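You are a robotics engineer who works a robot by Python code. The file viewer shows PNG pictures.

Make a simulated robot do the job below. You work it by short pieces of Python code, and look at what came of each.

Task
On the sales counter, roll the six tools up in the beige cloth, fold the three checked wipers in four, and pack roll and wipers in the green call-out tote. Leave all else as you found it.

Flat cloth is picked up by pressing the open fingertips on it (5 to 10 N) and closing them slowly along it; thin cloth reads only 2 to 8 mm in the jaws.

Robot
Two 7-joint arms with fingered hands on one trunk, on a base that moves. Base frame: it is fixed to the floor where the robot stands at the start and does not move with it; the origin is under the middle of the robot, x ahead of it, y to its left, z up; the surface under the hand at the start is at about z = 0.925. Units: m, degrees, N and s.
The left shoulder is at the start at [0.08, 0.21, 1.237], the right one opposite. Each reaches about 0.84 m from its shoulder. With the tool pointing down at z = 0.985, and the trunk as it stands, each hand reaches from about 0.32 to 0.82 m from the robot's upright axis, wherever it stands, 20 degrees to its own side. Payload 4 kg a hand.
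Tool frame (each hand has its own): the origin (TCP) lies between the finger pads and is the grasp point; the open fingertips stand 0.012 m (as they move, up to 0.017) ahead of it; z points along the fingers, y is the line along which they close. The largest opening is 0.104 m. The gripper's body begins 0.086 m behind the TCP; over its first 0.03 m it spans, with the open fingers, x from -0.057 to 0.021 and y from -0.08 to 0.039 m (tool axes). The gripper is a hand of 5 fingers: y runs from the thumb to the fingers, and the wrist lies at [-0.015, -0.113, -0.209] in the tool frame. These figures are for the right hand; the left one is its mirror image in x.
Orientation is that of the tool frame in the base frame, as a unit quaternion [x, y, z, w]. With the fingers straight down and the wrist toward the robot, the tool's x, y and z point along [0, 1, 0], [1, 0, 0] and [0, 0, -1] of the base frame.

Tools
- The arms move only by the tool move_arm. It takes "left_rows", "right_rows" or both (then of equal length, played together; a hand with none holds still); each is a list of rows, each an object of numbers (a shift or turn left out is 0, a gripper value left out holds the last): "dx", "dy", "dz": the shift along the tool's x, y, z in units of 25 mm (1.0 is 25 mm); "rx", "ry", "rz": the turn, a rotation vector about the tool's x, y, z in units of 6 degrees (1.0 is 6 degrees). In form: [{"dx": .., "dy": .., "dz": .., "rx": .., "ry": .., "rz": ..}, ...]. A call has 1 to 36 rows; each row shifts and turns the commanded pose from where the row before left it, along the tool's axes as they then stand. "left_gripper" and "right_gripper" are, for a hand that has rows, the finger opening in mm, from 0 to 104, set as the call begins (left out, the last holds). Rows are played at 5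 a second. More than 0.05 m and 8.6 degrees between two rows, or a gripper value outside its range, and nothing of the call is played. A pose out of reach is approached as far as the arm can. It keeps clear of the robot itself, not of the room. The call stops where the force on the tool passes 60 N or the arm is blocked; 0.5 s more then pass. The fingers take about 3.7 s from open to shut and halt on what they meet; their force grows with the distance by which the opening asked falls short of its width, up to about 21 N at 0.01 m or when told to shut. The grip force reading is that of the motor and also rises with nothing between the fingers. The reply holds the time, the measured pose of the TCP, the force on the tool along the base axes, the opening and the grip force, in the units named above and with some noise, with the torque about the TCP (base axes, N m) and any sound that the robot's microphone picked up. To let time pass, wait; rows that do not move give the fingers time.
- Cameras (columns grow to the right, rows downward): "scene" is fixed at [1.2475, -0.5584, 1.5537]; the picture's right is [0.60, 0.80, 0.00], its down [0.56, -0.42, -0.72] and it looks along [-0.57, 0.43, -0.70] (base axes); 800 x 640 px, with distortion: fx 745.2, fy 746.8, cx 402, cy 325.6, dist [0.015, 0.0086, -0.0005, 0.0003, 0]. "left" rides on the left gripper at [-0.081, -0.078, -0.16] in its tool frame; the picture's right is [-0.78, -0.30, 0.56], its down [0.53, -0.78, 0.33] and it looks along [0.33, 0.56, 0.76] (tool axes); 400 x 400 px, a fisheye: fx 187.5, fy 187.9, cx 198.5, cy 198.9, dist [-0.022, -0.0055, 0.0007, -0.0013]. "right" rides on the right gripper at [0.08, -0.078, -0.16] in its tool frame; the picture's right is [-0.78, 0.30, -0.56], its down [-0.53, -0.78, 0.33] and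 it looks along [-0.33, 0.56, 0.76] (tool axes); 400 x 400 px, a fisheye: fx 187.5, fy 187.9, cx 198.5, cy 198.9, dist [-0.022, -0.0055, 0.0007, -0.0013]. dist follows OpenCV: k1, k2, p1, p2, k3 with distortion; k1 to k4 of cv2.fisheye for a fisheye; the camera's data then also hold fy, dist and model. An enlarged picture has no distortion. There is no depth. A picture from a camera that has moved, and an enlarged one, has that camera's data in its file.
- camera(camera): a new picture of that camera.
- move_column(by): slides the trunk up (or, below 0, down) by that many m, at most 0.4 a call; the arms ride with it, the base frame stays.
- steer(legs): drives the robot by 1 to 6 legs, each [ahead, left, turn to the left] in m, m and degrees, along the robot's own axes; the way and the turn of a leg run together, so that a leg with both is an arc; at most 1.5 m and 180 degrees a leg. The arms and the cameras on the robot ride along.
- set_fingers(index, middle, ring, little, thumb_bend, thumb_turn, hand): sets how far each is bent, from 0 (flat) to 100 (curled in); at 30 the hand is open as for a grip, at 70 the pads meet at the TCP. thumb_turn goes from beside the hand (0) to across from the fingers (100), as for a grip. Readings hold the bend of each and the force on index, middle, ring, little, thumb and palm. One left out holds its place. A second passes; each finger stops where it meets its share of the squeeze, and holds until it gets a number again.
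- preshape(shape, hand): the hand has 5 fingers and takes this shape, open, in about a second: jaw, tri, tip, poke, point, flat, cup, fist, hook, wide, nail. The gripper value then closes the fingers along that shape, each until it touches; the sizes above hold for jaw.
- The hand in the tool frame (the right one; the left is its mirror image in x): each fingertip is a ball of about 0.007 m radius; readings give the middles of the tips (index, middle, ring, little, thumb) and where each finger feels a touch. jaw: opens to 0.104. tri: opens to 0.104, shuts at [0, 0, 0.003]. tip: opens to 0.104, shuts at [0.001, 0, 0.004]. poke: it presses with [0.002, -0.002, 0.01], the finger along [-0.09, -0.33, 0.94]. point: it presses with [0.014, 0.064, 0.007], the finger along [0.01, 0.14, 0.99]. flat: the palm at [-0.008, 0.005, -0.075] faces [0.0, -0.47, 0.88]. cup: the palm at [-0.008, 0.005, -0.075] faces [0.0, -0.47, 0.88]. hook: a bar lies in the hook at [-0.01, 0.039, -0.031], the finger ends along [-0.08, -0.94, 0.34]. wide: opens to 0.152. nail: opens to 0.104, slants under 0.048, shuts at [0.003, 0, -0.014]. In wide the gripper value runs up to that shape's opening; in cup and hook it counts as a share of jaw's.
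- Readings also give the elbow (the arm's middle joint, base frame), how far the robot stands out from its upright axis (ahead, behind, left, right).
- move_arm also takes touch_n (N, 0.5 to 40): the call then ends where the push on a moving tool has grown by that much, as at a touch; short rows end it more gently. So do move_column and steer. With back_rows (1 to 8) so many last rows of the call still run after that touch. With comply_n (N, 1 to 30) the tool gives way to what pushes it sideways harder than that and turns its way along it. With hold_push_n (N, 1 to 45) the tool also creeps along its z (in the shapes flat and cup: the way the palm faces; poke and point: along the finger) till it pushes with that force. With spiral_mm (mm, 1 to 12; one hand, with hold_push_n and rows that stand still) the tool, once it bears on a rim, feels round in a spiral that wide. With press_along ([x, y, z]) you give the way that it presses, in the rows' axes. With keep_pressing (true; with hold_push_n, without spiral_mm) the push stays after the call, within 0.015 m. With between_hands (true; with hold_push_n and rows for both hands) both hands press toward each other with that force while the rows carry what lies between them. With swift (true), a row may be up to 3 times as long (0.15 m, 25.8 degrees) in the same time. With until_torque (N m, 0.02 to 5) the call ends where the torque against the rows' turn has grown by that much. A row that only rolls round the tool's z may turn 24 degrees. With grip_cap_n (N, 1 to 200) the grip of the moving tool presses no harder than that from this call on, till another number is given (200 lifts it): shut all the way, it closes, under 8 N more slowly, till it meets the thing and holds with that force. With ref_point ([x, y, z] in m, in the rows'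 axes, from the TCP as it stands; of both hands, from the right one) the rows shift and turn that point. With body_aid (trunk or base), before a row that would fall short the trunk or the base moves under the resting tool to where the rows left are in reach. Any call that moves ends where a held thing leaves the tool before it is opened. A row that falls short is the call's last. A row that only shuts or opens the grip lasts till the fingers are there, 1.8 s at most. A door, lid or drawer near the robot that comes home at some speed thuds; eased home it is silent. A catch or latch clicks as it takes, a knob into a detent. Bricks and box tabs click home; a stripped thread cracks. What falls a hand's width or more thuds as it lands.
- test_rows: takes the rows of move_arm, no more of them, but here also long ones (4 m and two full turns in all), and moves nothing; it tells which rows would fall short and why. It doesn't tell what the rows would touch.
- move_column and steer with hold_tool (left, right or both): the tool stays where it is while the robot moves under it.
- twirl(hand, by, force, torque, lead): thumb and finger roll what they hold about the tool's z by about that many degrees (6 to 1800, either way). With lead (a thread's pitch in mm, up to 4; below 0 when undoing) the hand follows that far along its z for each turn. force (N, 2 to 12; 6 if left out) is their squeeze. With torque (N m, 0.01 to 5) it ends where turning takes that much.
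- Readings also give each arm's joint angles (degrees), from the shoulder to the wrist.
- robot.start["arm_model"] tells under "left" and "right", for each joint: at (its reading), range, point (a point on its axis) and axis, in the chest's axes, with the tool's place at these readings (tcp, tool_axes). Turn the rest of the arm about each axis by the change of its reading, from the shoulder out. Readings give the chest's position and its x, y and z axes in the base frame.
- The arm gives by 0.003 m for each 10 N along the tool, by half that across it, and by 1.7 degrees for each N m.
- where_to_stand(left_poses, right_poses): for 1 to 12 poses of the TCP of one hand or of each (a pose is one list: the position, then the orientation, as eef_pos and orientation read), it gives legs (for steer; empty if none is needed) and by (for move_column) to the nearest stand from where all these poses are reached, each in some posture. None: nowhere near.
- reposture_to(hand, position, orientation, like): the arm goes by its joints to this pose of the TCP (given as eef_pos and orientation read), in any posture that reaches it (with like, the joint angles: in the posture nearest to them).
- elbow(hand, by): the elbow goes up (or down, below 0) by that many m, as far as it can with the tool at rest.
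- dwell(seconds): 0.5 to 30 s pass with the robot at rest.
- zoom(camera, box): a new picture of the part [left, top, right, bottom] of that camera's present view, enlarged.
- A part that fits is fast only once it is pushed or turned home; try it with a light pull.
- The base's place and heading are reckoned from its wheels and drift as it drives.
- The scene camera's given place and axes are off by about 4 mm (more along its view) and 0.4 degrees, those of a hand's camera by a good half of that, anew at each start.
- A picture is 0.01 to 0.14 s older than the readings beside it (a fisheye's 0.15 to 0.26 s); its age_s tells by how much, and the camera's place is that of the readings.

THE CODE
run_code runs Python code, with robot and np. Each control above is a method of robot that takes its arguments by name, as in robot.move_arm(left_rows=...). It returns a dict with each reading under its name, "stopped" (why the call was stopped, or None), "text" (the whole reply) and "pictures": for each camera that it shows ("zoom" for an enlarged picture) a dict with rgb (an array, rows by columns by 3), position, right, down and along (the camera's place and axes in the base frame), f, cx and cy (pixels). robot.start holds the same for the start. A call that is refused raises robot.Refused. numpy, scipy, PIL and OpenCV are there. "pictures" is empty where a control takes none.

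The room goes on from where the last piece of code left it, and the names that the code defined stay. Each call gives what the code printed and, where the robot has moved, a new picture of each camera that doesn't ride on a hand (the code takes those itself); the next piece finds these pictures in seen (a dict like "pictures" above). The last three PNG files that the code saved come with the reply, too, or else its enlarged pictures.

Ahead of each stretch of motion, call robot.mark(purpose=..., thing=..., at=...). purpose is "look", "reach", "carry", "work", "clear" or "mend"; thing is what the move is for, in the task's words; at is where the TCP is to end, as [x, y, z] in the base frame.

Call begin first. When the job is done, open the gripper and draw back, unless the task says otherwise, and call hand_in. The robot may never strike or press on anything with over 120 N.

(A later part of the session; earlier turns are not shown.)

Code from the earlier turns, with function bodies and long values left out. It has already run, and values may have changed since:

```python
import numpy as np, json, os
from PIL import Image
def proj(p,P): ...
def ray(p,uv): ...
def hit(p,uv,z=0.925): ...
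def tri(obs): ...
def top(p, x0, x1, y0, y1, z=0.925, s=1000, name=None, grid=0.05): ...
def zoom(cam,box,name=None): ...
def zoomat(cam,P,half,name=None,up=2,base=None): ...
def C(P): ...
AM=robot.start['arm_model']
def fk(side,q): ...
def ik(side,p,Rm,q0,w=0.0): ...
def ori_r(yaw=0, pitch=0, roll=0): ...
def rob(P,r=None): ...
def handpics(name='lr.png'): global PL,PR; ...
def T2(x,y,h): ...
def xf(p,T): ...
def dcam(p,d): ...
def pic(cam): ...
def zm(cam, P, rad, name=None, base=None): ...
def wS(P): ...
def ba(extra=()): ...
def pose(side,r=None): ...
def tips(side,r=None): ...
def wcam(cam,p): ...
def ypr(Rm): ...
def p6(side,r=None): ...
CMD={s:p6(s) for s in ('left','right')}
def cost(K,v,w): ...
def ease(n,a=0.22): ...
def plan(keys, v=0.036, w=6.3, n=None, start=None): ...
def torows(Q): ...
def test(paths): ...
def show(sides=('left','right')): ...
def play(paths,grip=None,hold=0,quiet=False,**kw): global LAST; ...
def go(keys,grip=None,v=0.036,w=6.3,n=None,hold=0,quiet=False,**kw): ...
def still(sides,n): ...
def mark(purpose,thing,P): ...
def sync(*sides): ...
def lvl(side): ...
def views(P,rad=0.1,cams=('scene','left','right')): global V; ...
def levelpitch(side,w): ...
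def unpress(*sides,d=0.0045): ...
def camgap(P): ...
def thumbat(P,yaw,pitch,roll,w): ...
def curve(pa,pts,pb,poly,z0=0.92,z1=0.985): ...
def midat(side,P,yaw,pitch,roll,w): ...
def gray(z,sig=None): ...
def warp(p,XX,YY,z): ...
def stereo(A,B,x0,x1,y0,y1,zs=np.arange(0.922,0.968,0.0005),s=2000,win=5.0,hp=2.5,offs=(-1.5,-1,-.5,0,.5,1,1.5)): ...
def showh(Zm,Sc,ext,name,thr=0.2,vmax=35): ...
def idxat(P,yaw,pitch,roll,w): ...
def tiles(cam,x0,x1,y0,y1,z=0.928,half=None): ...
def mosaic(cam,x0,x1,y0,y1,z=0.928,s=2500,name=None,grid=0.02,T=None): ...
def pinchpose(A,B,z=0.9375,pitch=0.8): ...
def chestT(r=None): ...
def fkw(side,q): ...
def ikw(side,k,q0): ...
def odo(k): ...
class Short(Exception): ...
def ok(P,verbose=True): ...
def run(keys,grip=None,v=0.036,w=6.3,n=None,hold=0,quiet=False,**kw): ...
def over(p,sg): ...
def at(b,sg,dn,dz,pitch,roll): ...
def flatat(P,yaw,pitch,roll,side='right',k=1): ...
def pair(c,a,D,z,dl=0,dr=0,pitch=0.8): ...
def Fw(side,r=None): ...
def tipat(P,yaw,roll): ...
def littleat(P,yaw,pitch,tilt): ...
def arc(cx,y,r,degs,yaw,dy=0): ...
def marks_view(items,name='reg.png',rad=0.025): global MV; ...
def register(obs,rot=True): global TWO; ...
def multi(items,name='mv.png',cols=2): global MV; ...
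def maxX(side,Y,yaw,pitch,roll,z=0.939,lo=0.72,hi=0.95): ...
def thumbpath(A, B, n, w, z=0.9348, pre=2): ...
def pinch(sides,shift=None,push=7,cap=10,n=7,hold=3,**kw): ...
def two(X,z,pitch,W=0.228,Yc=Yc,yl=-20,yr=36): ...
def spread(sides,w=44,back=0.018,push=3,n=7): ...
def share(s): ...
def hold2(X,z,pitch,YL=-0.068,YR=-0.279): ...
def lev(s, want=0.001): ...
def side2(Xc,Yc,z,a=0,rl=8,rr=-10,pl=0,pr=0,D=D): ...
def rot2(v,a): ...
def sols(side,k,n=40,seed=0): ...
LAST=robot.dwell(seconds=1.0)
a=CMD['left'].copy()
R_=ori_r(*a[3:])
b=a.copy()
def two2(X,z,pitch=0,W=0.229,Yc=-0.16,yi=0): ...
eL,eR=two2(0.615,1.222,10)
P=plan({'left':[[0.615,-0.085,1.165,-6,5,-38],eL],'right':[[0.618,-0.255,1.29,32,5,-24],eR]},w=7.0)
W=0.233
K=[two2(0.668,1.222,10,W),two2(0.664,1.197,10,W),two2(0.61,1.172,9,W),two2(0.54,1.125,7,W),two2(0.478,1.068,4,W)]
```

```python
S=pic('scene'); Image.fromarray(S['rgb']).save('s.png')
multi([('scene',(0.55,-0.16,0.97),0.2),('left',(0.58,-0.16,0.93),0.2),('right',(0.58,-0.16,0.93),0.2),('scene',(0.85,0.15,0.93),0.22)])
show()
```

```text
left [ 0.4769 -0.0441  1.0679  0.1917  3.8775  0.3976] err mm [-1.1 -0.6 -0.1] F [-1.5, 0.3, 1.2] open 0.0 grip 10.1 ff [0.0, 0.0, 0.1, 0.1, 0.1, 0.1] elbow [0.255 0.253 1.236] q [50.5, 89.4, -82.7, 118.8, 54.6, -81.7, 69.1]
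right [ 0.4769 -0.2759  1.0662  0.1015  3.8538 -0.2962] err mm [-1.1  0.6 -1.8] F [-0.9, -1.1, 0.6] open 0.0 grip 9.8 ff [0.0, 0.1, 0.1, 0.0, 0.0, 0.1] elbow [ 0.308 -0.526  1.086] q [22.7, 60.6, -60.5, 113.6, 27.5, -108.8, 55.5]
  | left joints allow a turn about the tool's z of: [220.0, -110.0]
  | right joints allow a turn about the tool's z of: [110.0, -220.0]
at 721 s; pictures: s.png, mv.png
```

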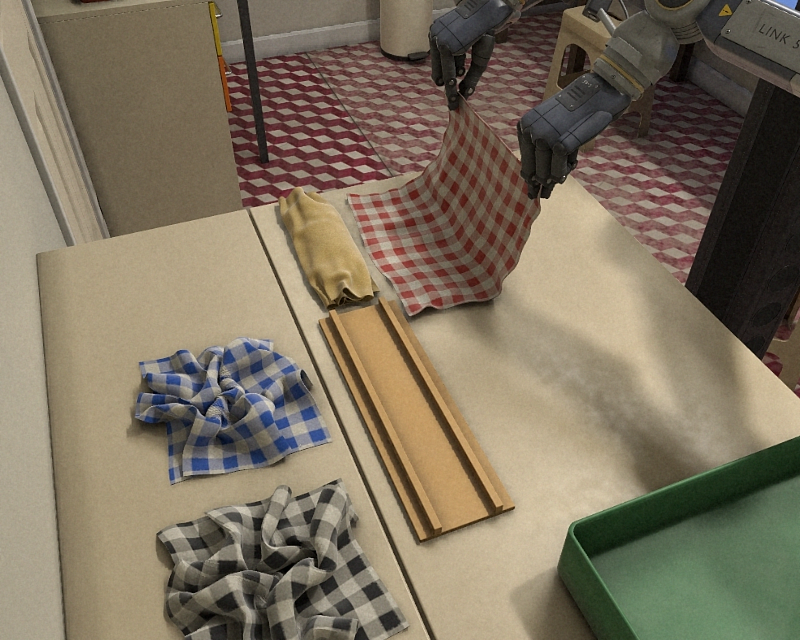

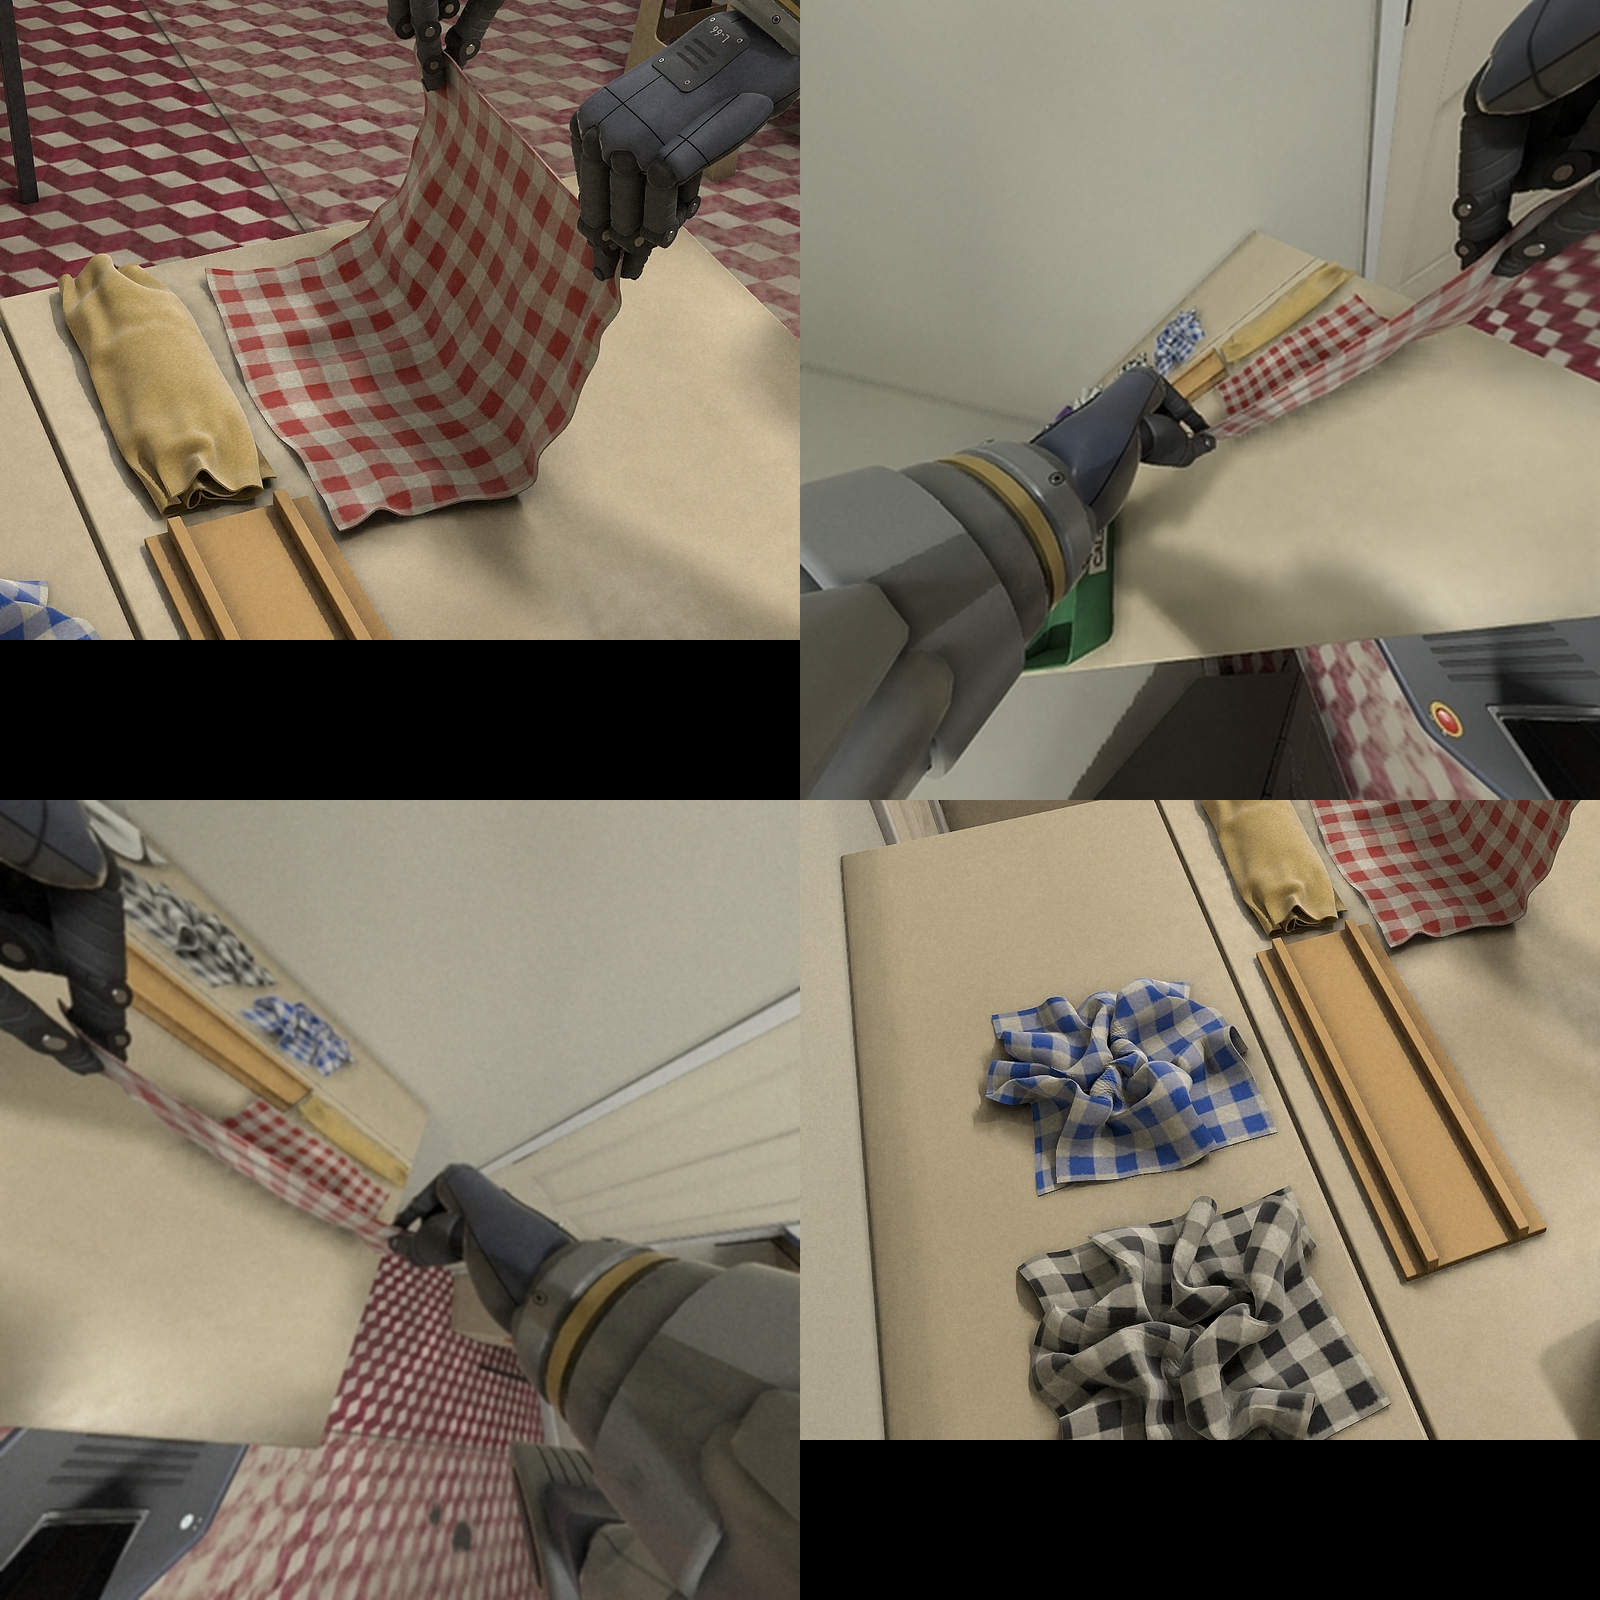

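```python
qR=np.array(LAST['right_joint angles']); RR=np.array(AM['right']['range'])
def marg(side,q):
    R_=np.array(AM[side]['range']); return np.min(np.minimum(q-R_[:,0],R_[:,1]-q))
for X in (0.42,0.48,0.54):
  for yaw in (45,60,75):
    for pitch in (60,75,88):
        k=[X,-0.345,0.93,yaw,pitch,0]
        s=sols('right',k,n=10)
        if s:
            m,q,e=s[0]; print(X,yaw,pitch,'marg',round(m),np.round(q),np.round(e,2))
        else: print(X,yaw,pitch,'none')
```

```text
0.42 45 60 marg 46 [-30. -20.  44.  95. -63.  61.  75.] [-0.03 -0.46  0.97]
0.42 45 75 marg 42 [-29. -16.  42.  82. -47.  73.  59.] [-0.01 -0.44  0.96]
0.42 45 88 marg 35 [-61. -19.  57.  68. -20.  80.  41.] [ 0.01 -0.49  0.96]
0.42 60 60 marg 23 [-28.  -1.  60.  85. -82.  92.  85.] [ 0.06 -0.4   0.94]
0.42 60 75 marg 23 [-84. -33.  68.  72. -21.  74.  52.] [ 0.04 -0.57  0.99]
0.42 60 88 marg 23 [  75.   42. -124.   59.   17.   89.   29.] [ 0.12 -0.61  1.03]
0.42 75 60 marg 11 [  35.   11.   -6.   73.   97. -104.  -94.] [ 0.11 -0.43  0.94]
0.42 75 75 marg 12 [  60.   61. -135.   60.   28.   89.   32.] [ 0.2  -0.65  1.11]
0.42 75 88 marg 12 [  55.   50. -129.   47.   29.  103.   34.] [ 0.2  -0.61  1.06]
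0.48 45 60 marg 47 [-34.  -4.  56.  87. -77.  68.  81.] [ 0.04 -0.41  0.94]
0.48 45 75 marg 38 [-32.  -1.  55.  73. -62.  77.  66.] [ 0.06 -0.4   0.94]
0.48 45 88 marg 28 [ 33.   4. -14.  59. -46.  87.  54.] [ 0.08 -0.41  0.94]
0.48 60 60 marg 28 [ 32.  10.  -7.  75.  99. -87. -96.] [ 0.1  -0.43  0.94]
0.48 60 75 marg 25 [ 40.  12. -19.  62. -63.  90.  71.] [ 0.11 -0.44  0.94]
0.48 60 88 marg 22 [  55.   47. -123.   47.   34.   93.   28.] [ 0.19 -0.6   1.05]
0.48 75 60 marg 14 [  53.   70. -133.   61.   28.   76.   38.] [ 0.24 -0.65  1.15]
0.48 75 75 marg 20 [  50.   58. -127.   46.   29.   92.   39.] [ 0.23 -0.62  1.09]
0.48 75 88 marg 7 [  40.   49. -120.   29.   35.  108.   41.] [ 0.24 -0.57  1.05]
0.54 45 60 marg 51 [ 36.   9. -18.  77. -77.  64.  81.] [ 0.1  -0.43  0.94]
0.54 45 75 marg 44 [ 38.  11. -24.  63. -54.  71.  62.] [ 0.11 -0.44  0.94]
0.54 45 88 marg 32 [  53.   41. -110.   46.   34.   83.   21.] [ 0.19 -0.58  1.02]
0.54 60 60 marg 31 [ 22.  20.   1.  63.  97. -84. -98.] [ 0.16 -0.44  0.95]
0.54 60 75 marg 32 [ 41.  25. -36.  47. -47.  83.  64.] [ 0.16 -0.49  0.96]
0.54 60 88 marg 18 [ 29.  30. -27.  29. -36.  97.  54.] [ 0.19 -0.48  0.97]
0.54 75 60 marg 19 [  43.   68. -128.   44.   30.   81.   45.] [ 0.27 -0.61  1.14]
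0.54 75 75 marg 16 [  35.   56. -121.   24.   35.   99.   47.] [ 0.28 -0.57  1.08]
0.54 75 88 none
at 721 s; pictures: none, as the robot has not moved
```

```python
W=0.233
ks=[two2(0.545,1.13,3,W,-0.178),two2(0.585,1.166,2,W,-0.218),two2(0.565,1.155,2,W,-0.230),two2(0.50,1.09,3,W,-0.230),two2(0.44,1.04,4,W,-0.230)]
mark('work','red checked wiper',ks[-1][1])
run({'left':[k[0] for k in ks],'right':[k[1] for k in ks]},v=0.026,hold=1)
multi([('scene',(0.55,-0.23,0.96),0.17),('left',(0.56,-0.23,0.93),0.16),('right',(0.56,-0.23,0.93),0.16)])
mosaic('scene',0.42,0.70,-0.40,-0.04,name='m.png');
```

```text
left [ 0.4394 -0.1132  1.0394  0.0797  3.6496  0.371 ] err mm [-0.6  0.3 -0.6] F [-2.5, -0.1, 0.0] open 0.0 grip 10.0 ff [0.0, 0.0, 0.1, 0.0, 0.0, 0.0] elbow [0.311 0.201 1.241] q [35.9, 90.0, -89.7, 122.2, 49.4, -88.2, 86.9]
right [ 0.4393 -0.3467  1.039   0.215   3.9675 -0.2851] err mm [-0.7 -0.2 -1. ] F [0.7, -0.5, -0.5] open 0.0 grip 10.2 ff [0.1, 0.1, 0.1, 0.1, 0.1, 0.0] elbow [ 0.233 -0.571  1.039] q [41.2, 49.5, -64.4, 126.3, 25.5, -106.6, 45.9]
  | left joints allow a turn about the tool's z of: [240.0, -90.0]
  | right joints allow a turn about the tool's z of: [20.0, -230.0]
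at 726 s; pictures: scene, mv.png, m.png
```

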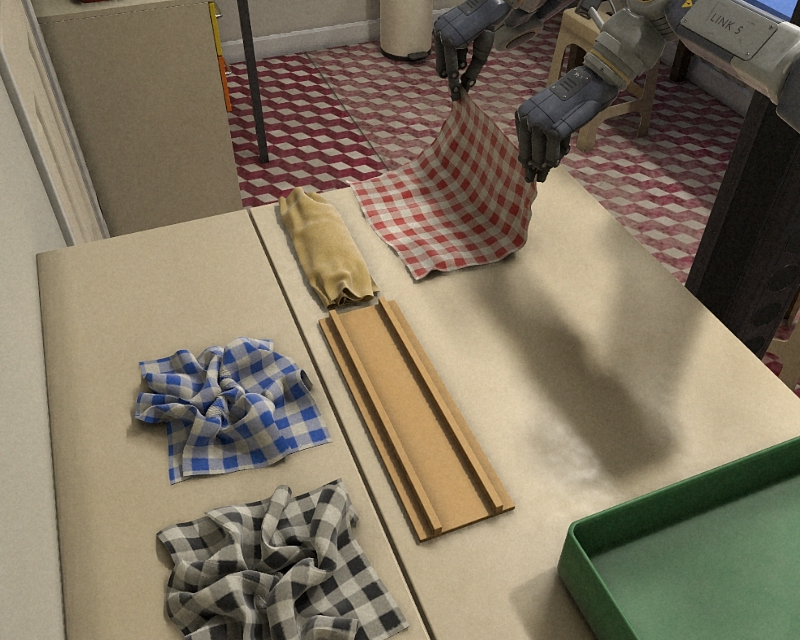

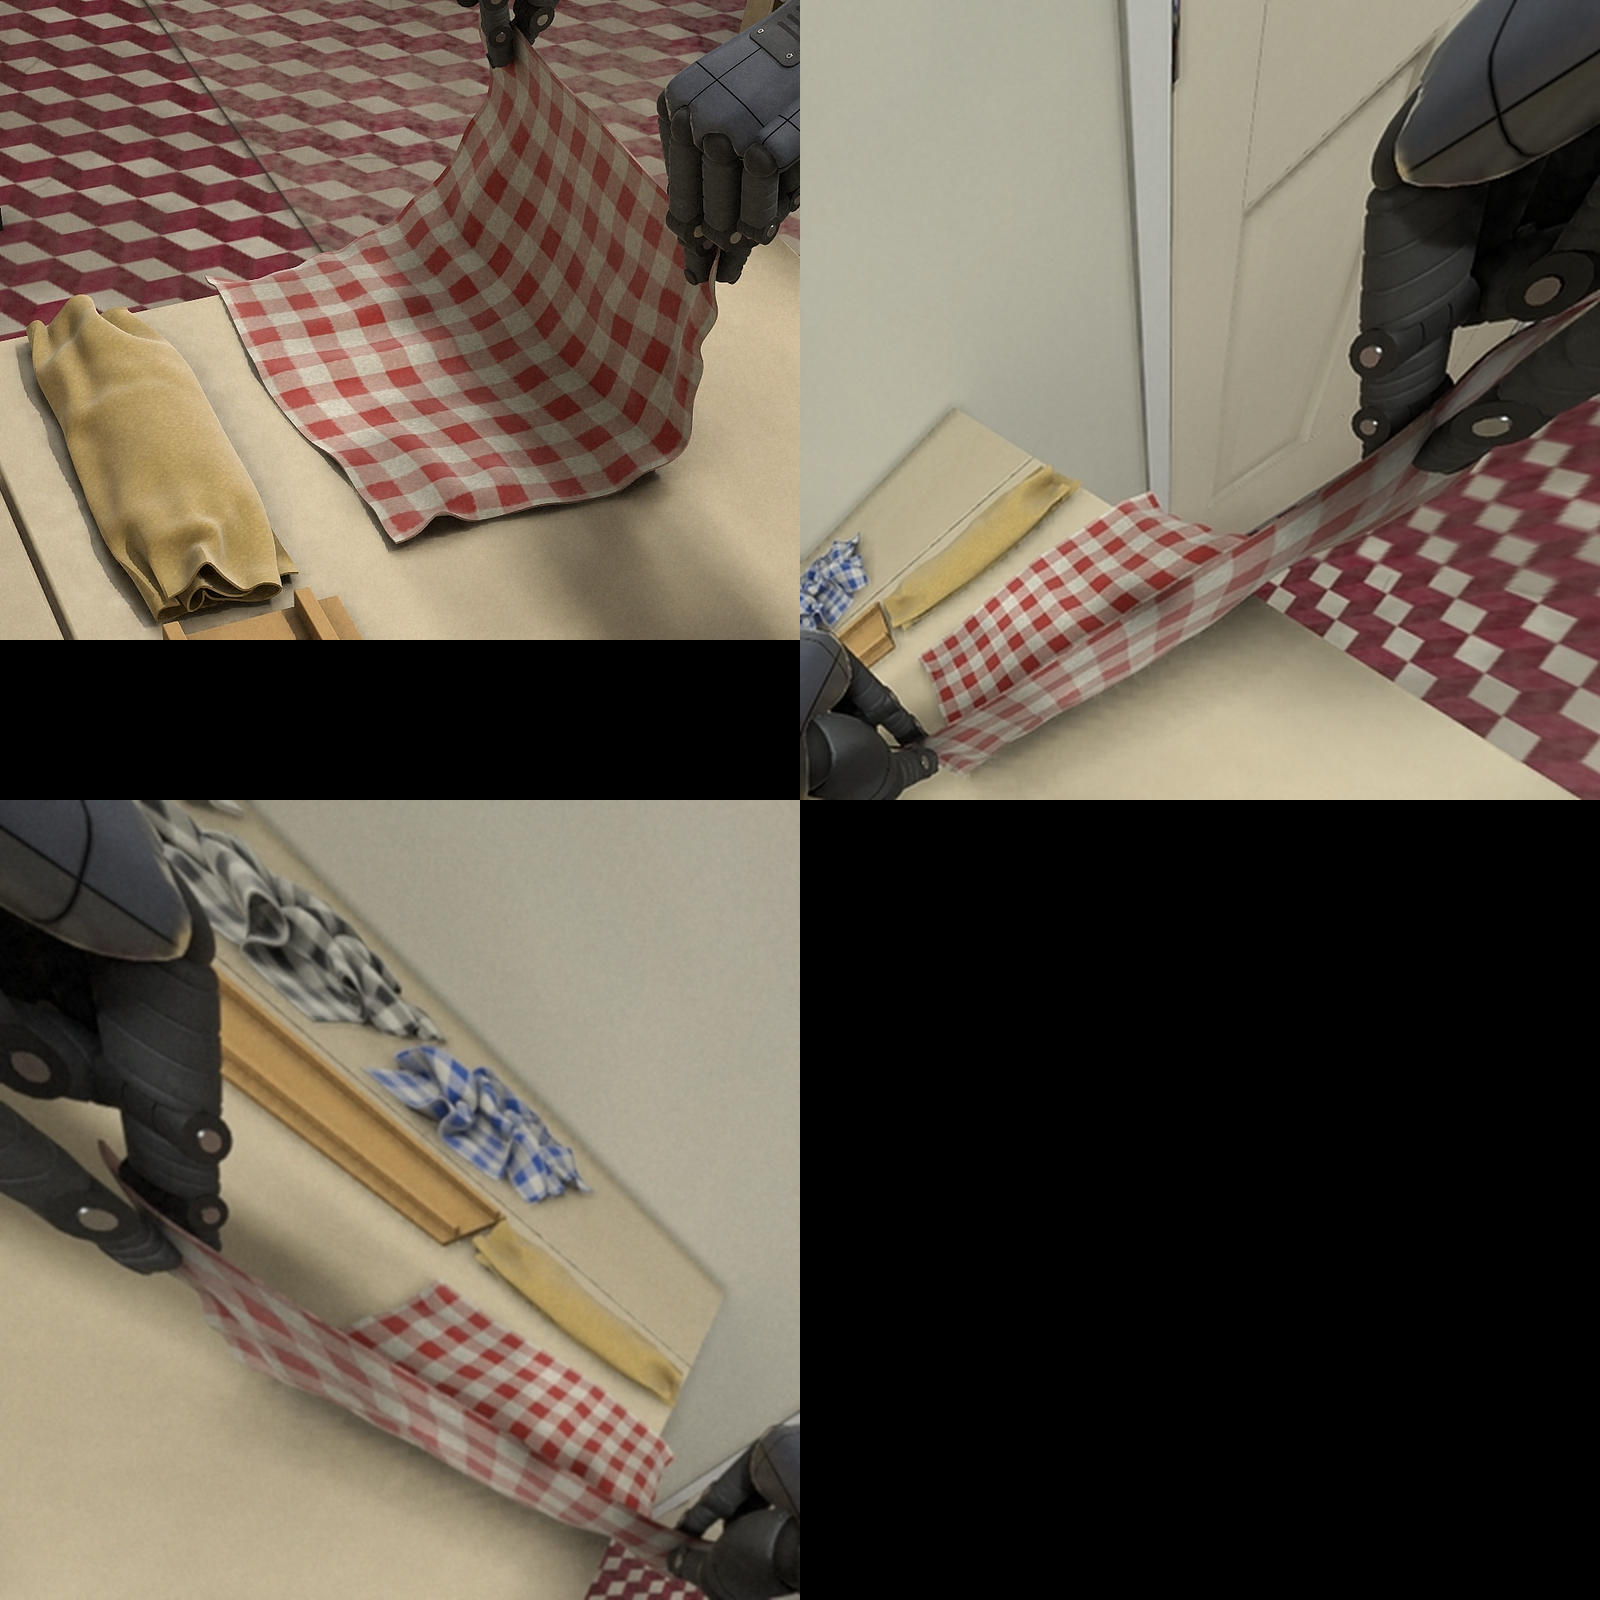

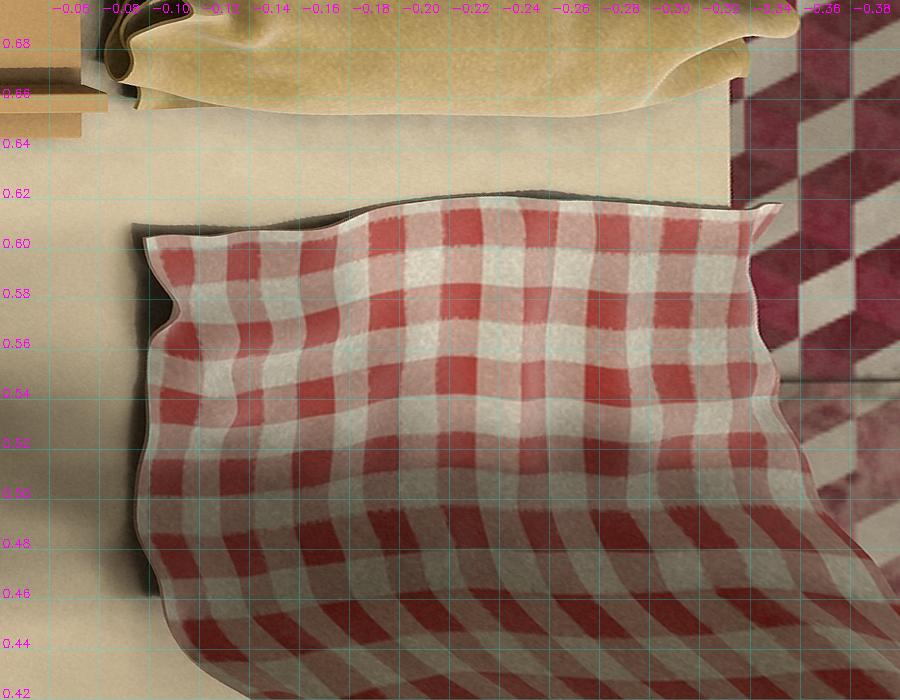

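```python
def tw(XL,XR,z,pitch,Yc,W=0.233): return np.array([XL,Yc+W/2,z,0,pitch,0]),np.array([XR,Yc-W/2,z,0,pitch,0])
ks=[tw(0.48,0.482,1.038,0,-0.231),tw(0.53,0.535,1.015,-10,-0.233),tw(0.562,0.570,0.975,-20,-0.234)]
kf=tw(0.58,0.59,0.947,-24,-0.234)
print(ok(plan({'left':[k[0] for k in ks]+[kf[0]],'right':[k[1] for k in ks]+[kf[1]]})))
mark('work','red checked wiper',kf[1])
run({'left':[k[0] for k in ks],'right':[k[1] for k in ks]},v=0.024,w=4,hold=1)
multi([('scene',(0.55,-0.23,0.95),0.14),('left',(0.56,-0.23,0.93),0.16),('right',(0.56,-0.23,0.93),0.16)])
mosaic('scene',0.42,0.70,-0.40,-0.04,name='m.png');
```

```text
True
left [  0.5607  -0.1166   0.9741   0.316  -20.1784   0.6118] err mm [-1.3  0.9 -0.9] F [-2.4, 0.7, -0.5] open 0.0 grip 9.9 ff [0.0, 0.1, 0.0, 0.0, 0.0, 0.0] elbow [0.349 0.141 1.213] q [22.4, 84.8, -89.0, 73.1, 71.0, -79.3, 52.1]
right [  0.5697  -0.3511   0.9736  -0.0226 -19.876    0.0057] err mm [-0.3 -0.6 -1.4] F [2.5, 0.3, 1.8] open 0.0 grip 9.8 ff [0.1, 0.0, 0.0, 0.1, 0.1, 0.0] elbow [ 0.31  -0.532  1.092] q [24.0, 62.5, -55.3, 74.0, 41.7, -96.4, 31.4]
  | left joints allow a turn about the tool's z of: [100.0, -90.0]
  | right joints allow a turn about the tool's z of: [90.0, -90.0]
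at 728 s; pictures: scene, mv.png, m.png
```

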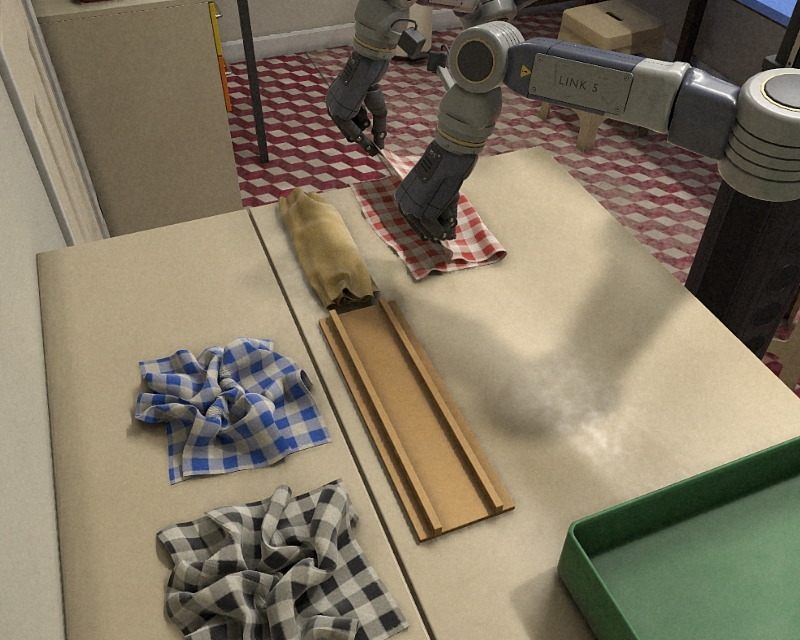

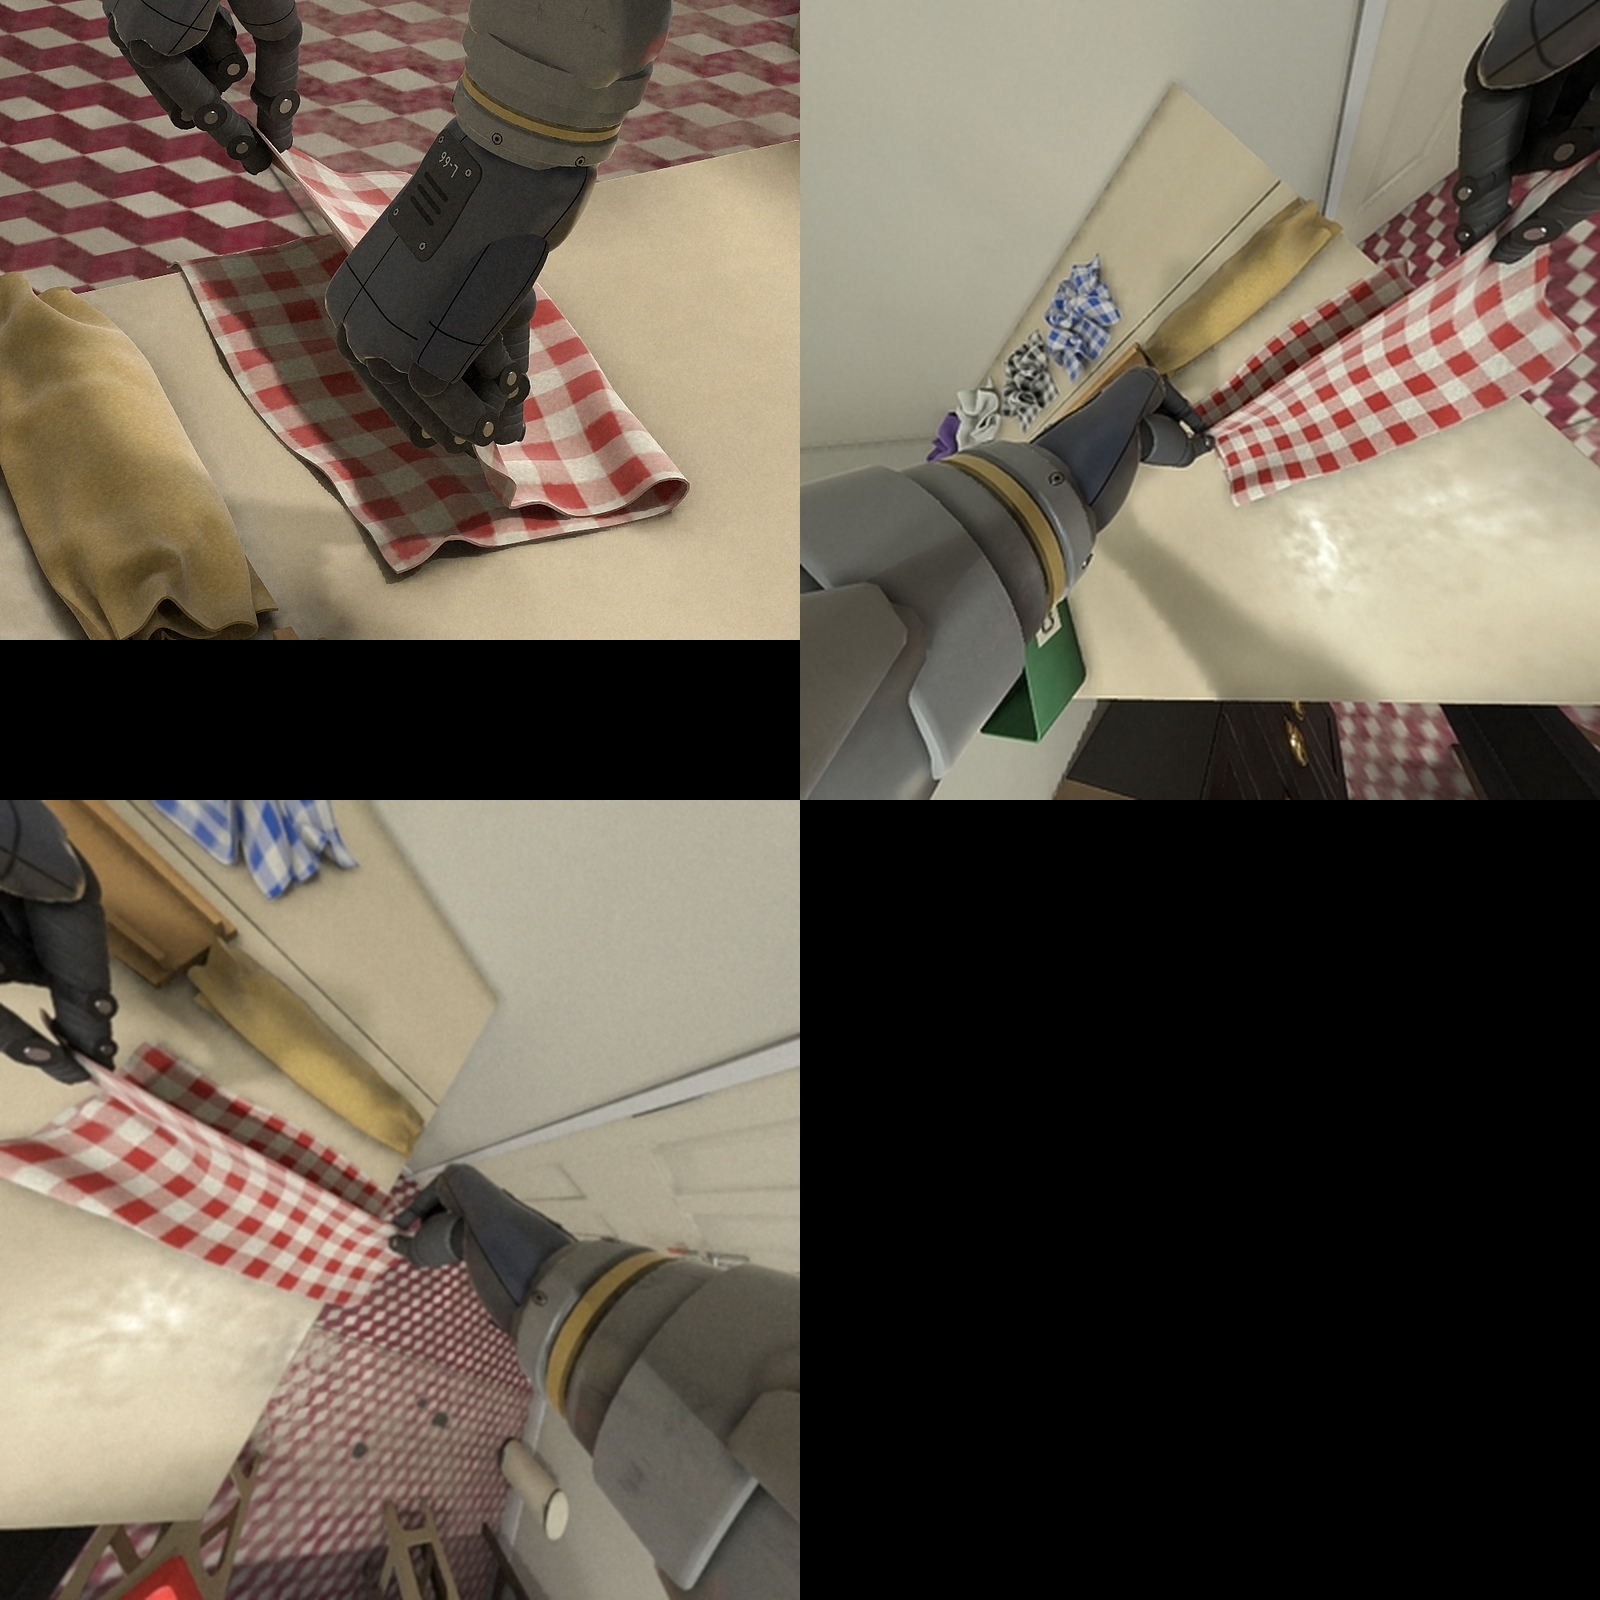

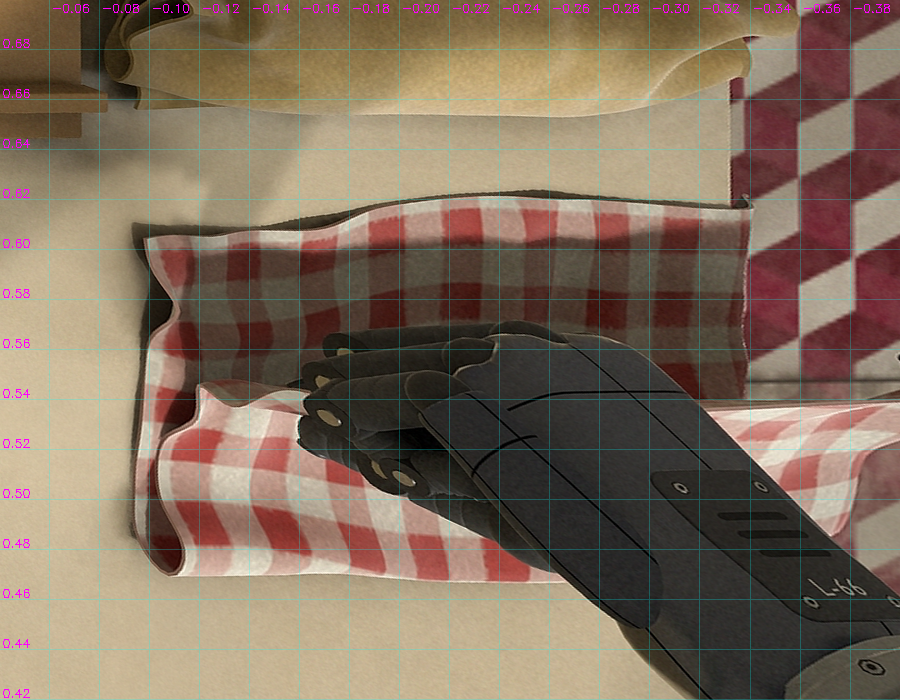

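```python
multi([('scene',(0.56,-0.345,0.93),0.06),('left',(0.55,-0.35,0.925),0.09),('right',(0.55,-0.35,0.925),0.09)])
for z in MV: print(z['position'])
```

```text
[0.8913 0.5781 1.5527]
[ 0.5416 -0.1991  1.1506]
[ 0.551  -0.2706  1.1487]
at 728 s; pictures: mv.png
```

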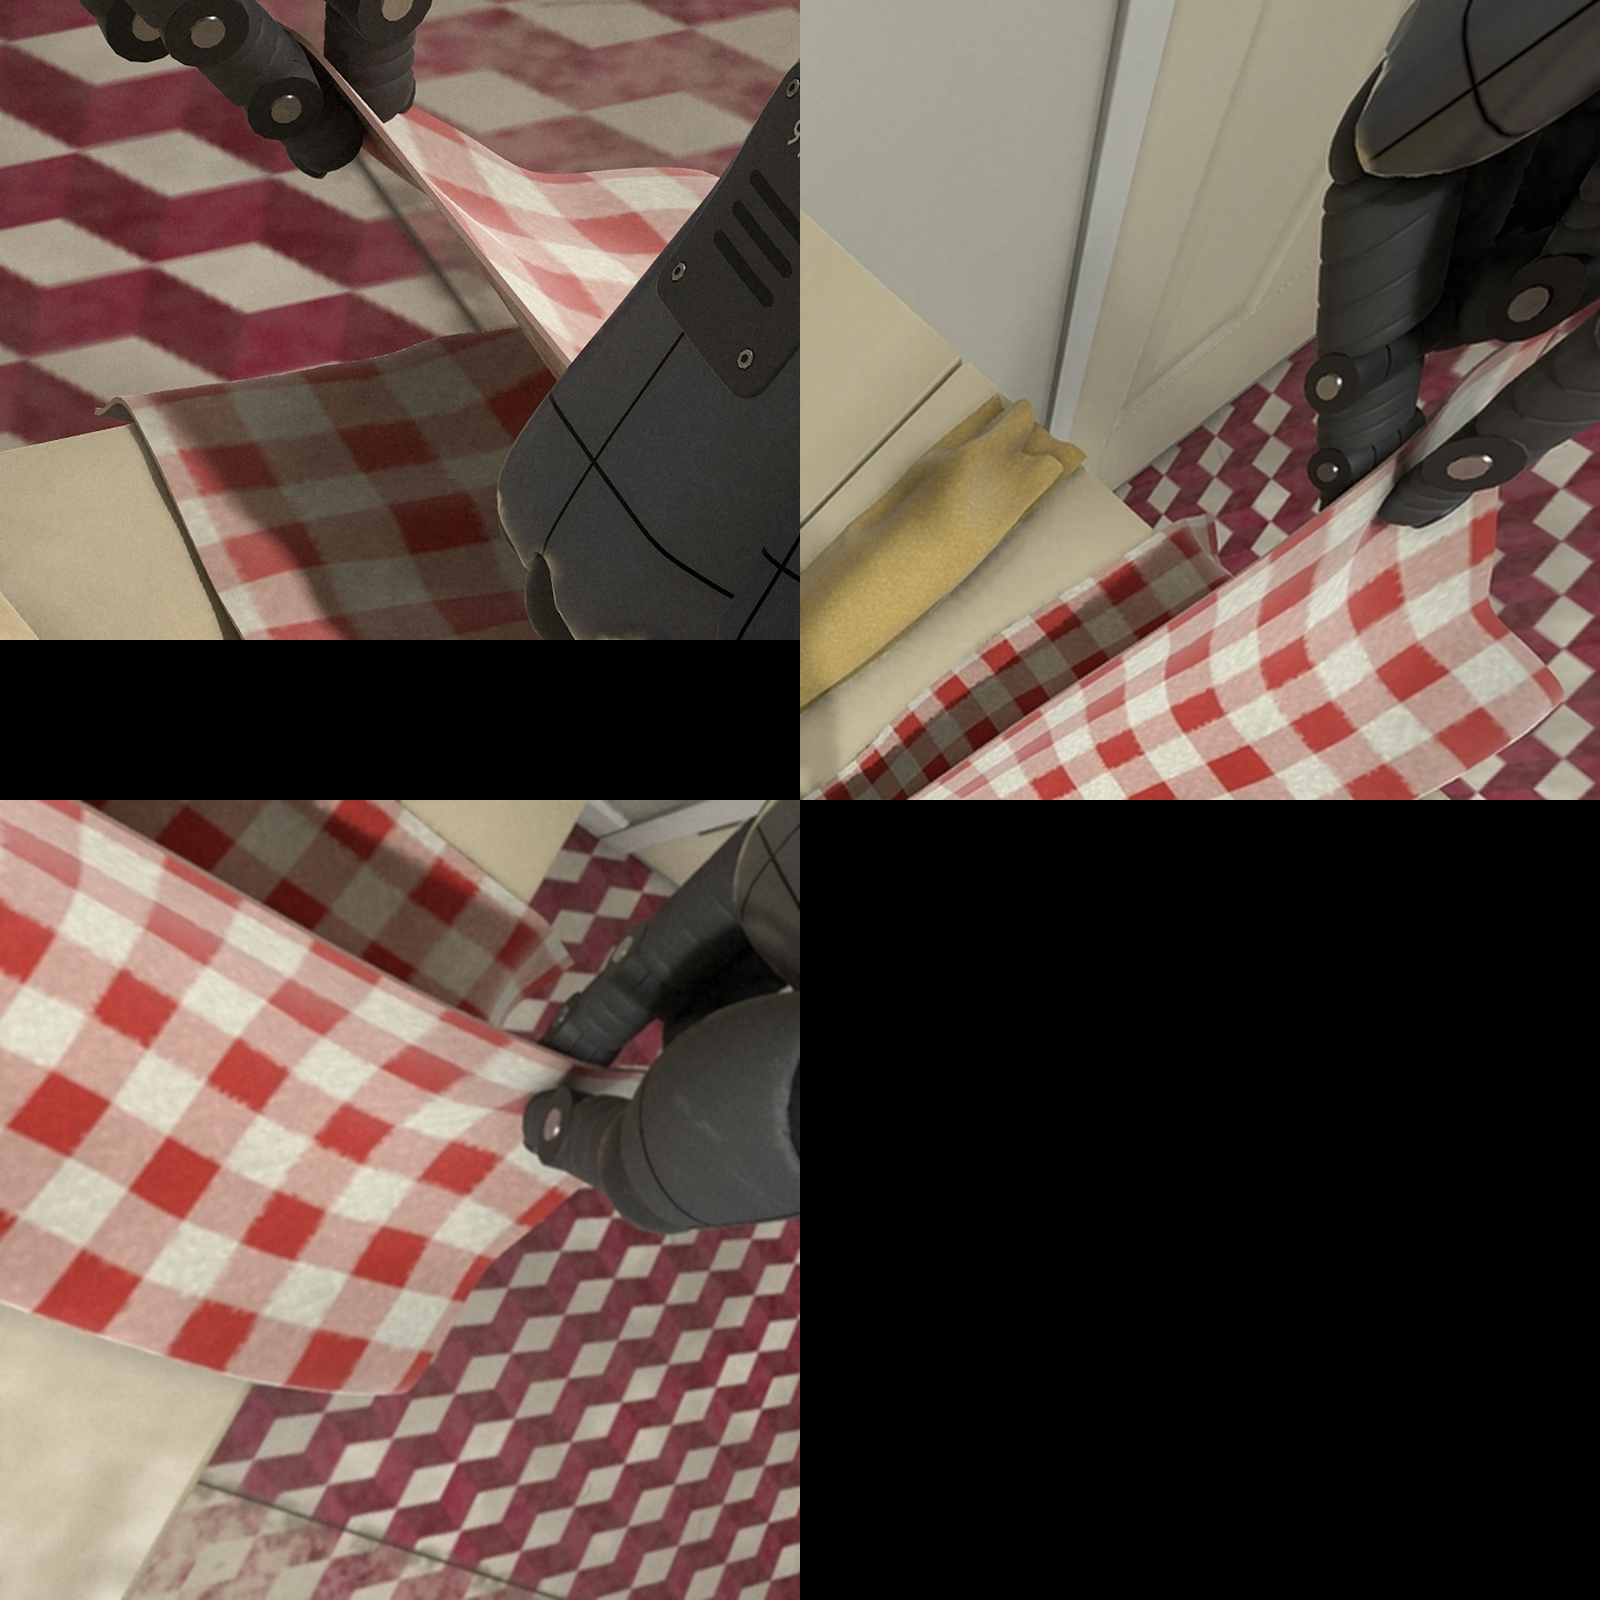

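```python
print('lower corner',tri([(MV[0],(95,412)),(MV[1],(1212-800,515)),(MV[2],(572,966-800))]))
print('fold end',tri([(MV[1],(1563-800,693)),(MV[2],(407,1392-800))]))
print('counter end',hit(MV[2],(250,1385-800)),hit(MV[2],(535,902-800)),hit(MV[1],(1148-800,530)),hit(MV[0],(100,432)))
print('top edge',tri([(MV[1],(1492-800,595)),(MV[2],(490,1262-800))]))
```

```text
lower corner (array([ 0.6131, -0.3654,  0.9082]), [0.0013280820974299822, 0.002040107558451889, 0.0011423015646413626])
fold end (array([ 0.4836, -0.3763,  0.9253]), [0.0008180433056646375, 0.000818043305664787])
counter end [ 0.4723 -0.3367  0.925 ] [ 0.6196 -0.3377  0.925 ] [ 0.618  -0.3347  0.925 ] [ 0.6222 -0.3357  0.925 ]
top edge (array([ 0.524 , -0.3731,  0.9398]), [0.0012363561743487738, 0.0012363561743488605])
at 728 s; pictures: none, as the robot has not moved
```

```python
kf=tw(0.580,0.588,0.948,-25,-0.233)
run({'left':[kf[0]],'right':[kf[1]]},v=0.016,w=4,quiet=True)
k1=tw(0.586,0.594,0.953,-24,-0.233); k2=tw(0.612,0.620,0.972,-16,-0.233); k3=tw(0.615,0.622,1.01,-5,-0.233,W=0.27)
P=plan({'left':[k1[0],k2[0],k3[0]],'right':[k1[1],k2[1],k3[1]]},v=0.016,w=4)
P={s:np.vstack([Q[:1],Q[:1],Q]) for s,Q in P.items()}
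assert ok(P)
mark('clear','red checked wiper',k3[1])
play(P,grip={'left':30,'right':30})
multi([('scene',(0.55,-0.23,0.95),0.14),('left',(0.55,-0.23,0.93),0.16),('right',(0.55,-0.23,0.93),0.16),('right',(0.55,-0.35,0.93),0.09)])
mosaic('right',0.42,0.70,-0.42,-0.06,name='m.png');
```

```text
left [ 0.6141 -0.0973  1.009   0.206  -5.2508  0.3472] err mm [-0.9  0.7 -1. ] F [-2.0, 0.4, -1.5] open 0.0317 grip 0.1 ff [0.1, 0.0, 0.0, 0.0, 0.0, 0.0] elbow [0.34  0.159 1.227] q [26.2, 87.4, -89.1, 76.3, 61.4, -70.8, 54.7]
right [ 0.6218 -0.3684  1.009   0.0777 -4.9781  0.0304] err mm [-0.2 -0.4 -1. ] F [-0.4, -0.9, 0.1] open 0.0297 grip 0.0 ff [0.0, 0.1, 0.0, 0.1, 0.0, 0.1] elbow [ 0.306 -0.545  1.098] q [26.9, 63.7, -54.8, 76.8, 36.1, -86.1, 30.2]
  | left joints allow a turn about the tool's z of: [100.0, -100.0]
  | right joints allow a turn about the tool's z of: [100.0, -100.0]
at 732 s; pictures: scene, mv.png, m.png
```

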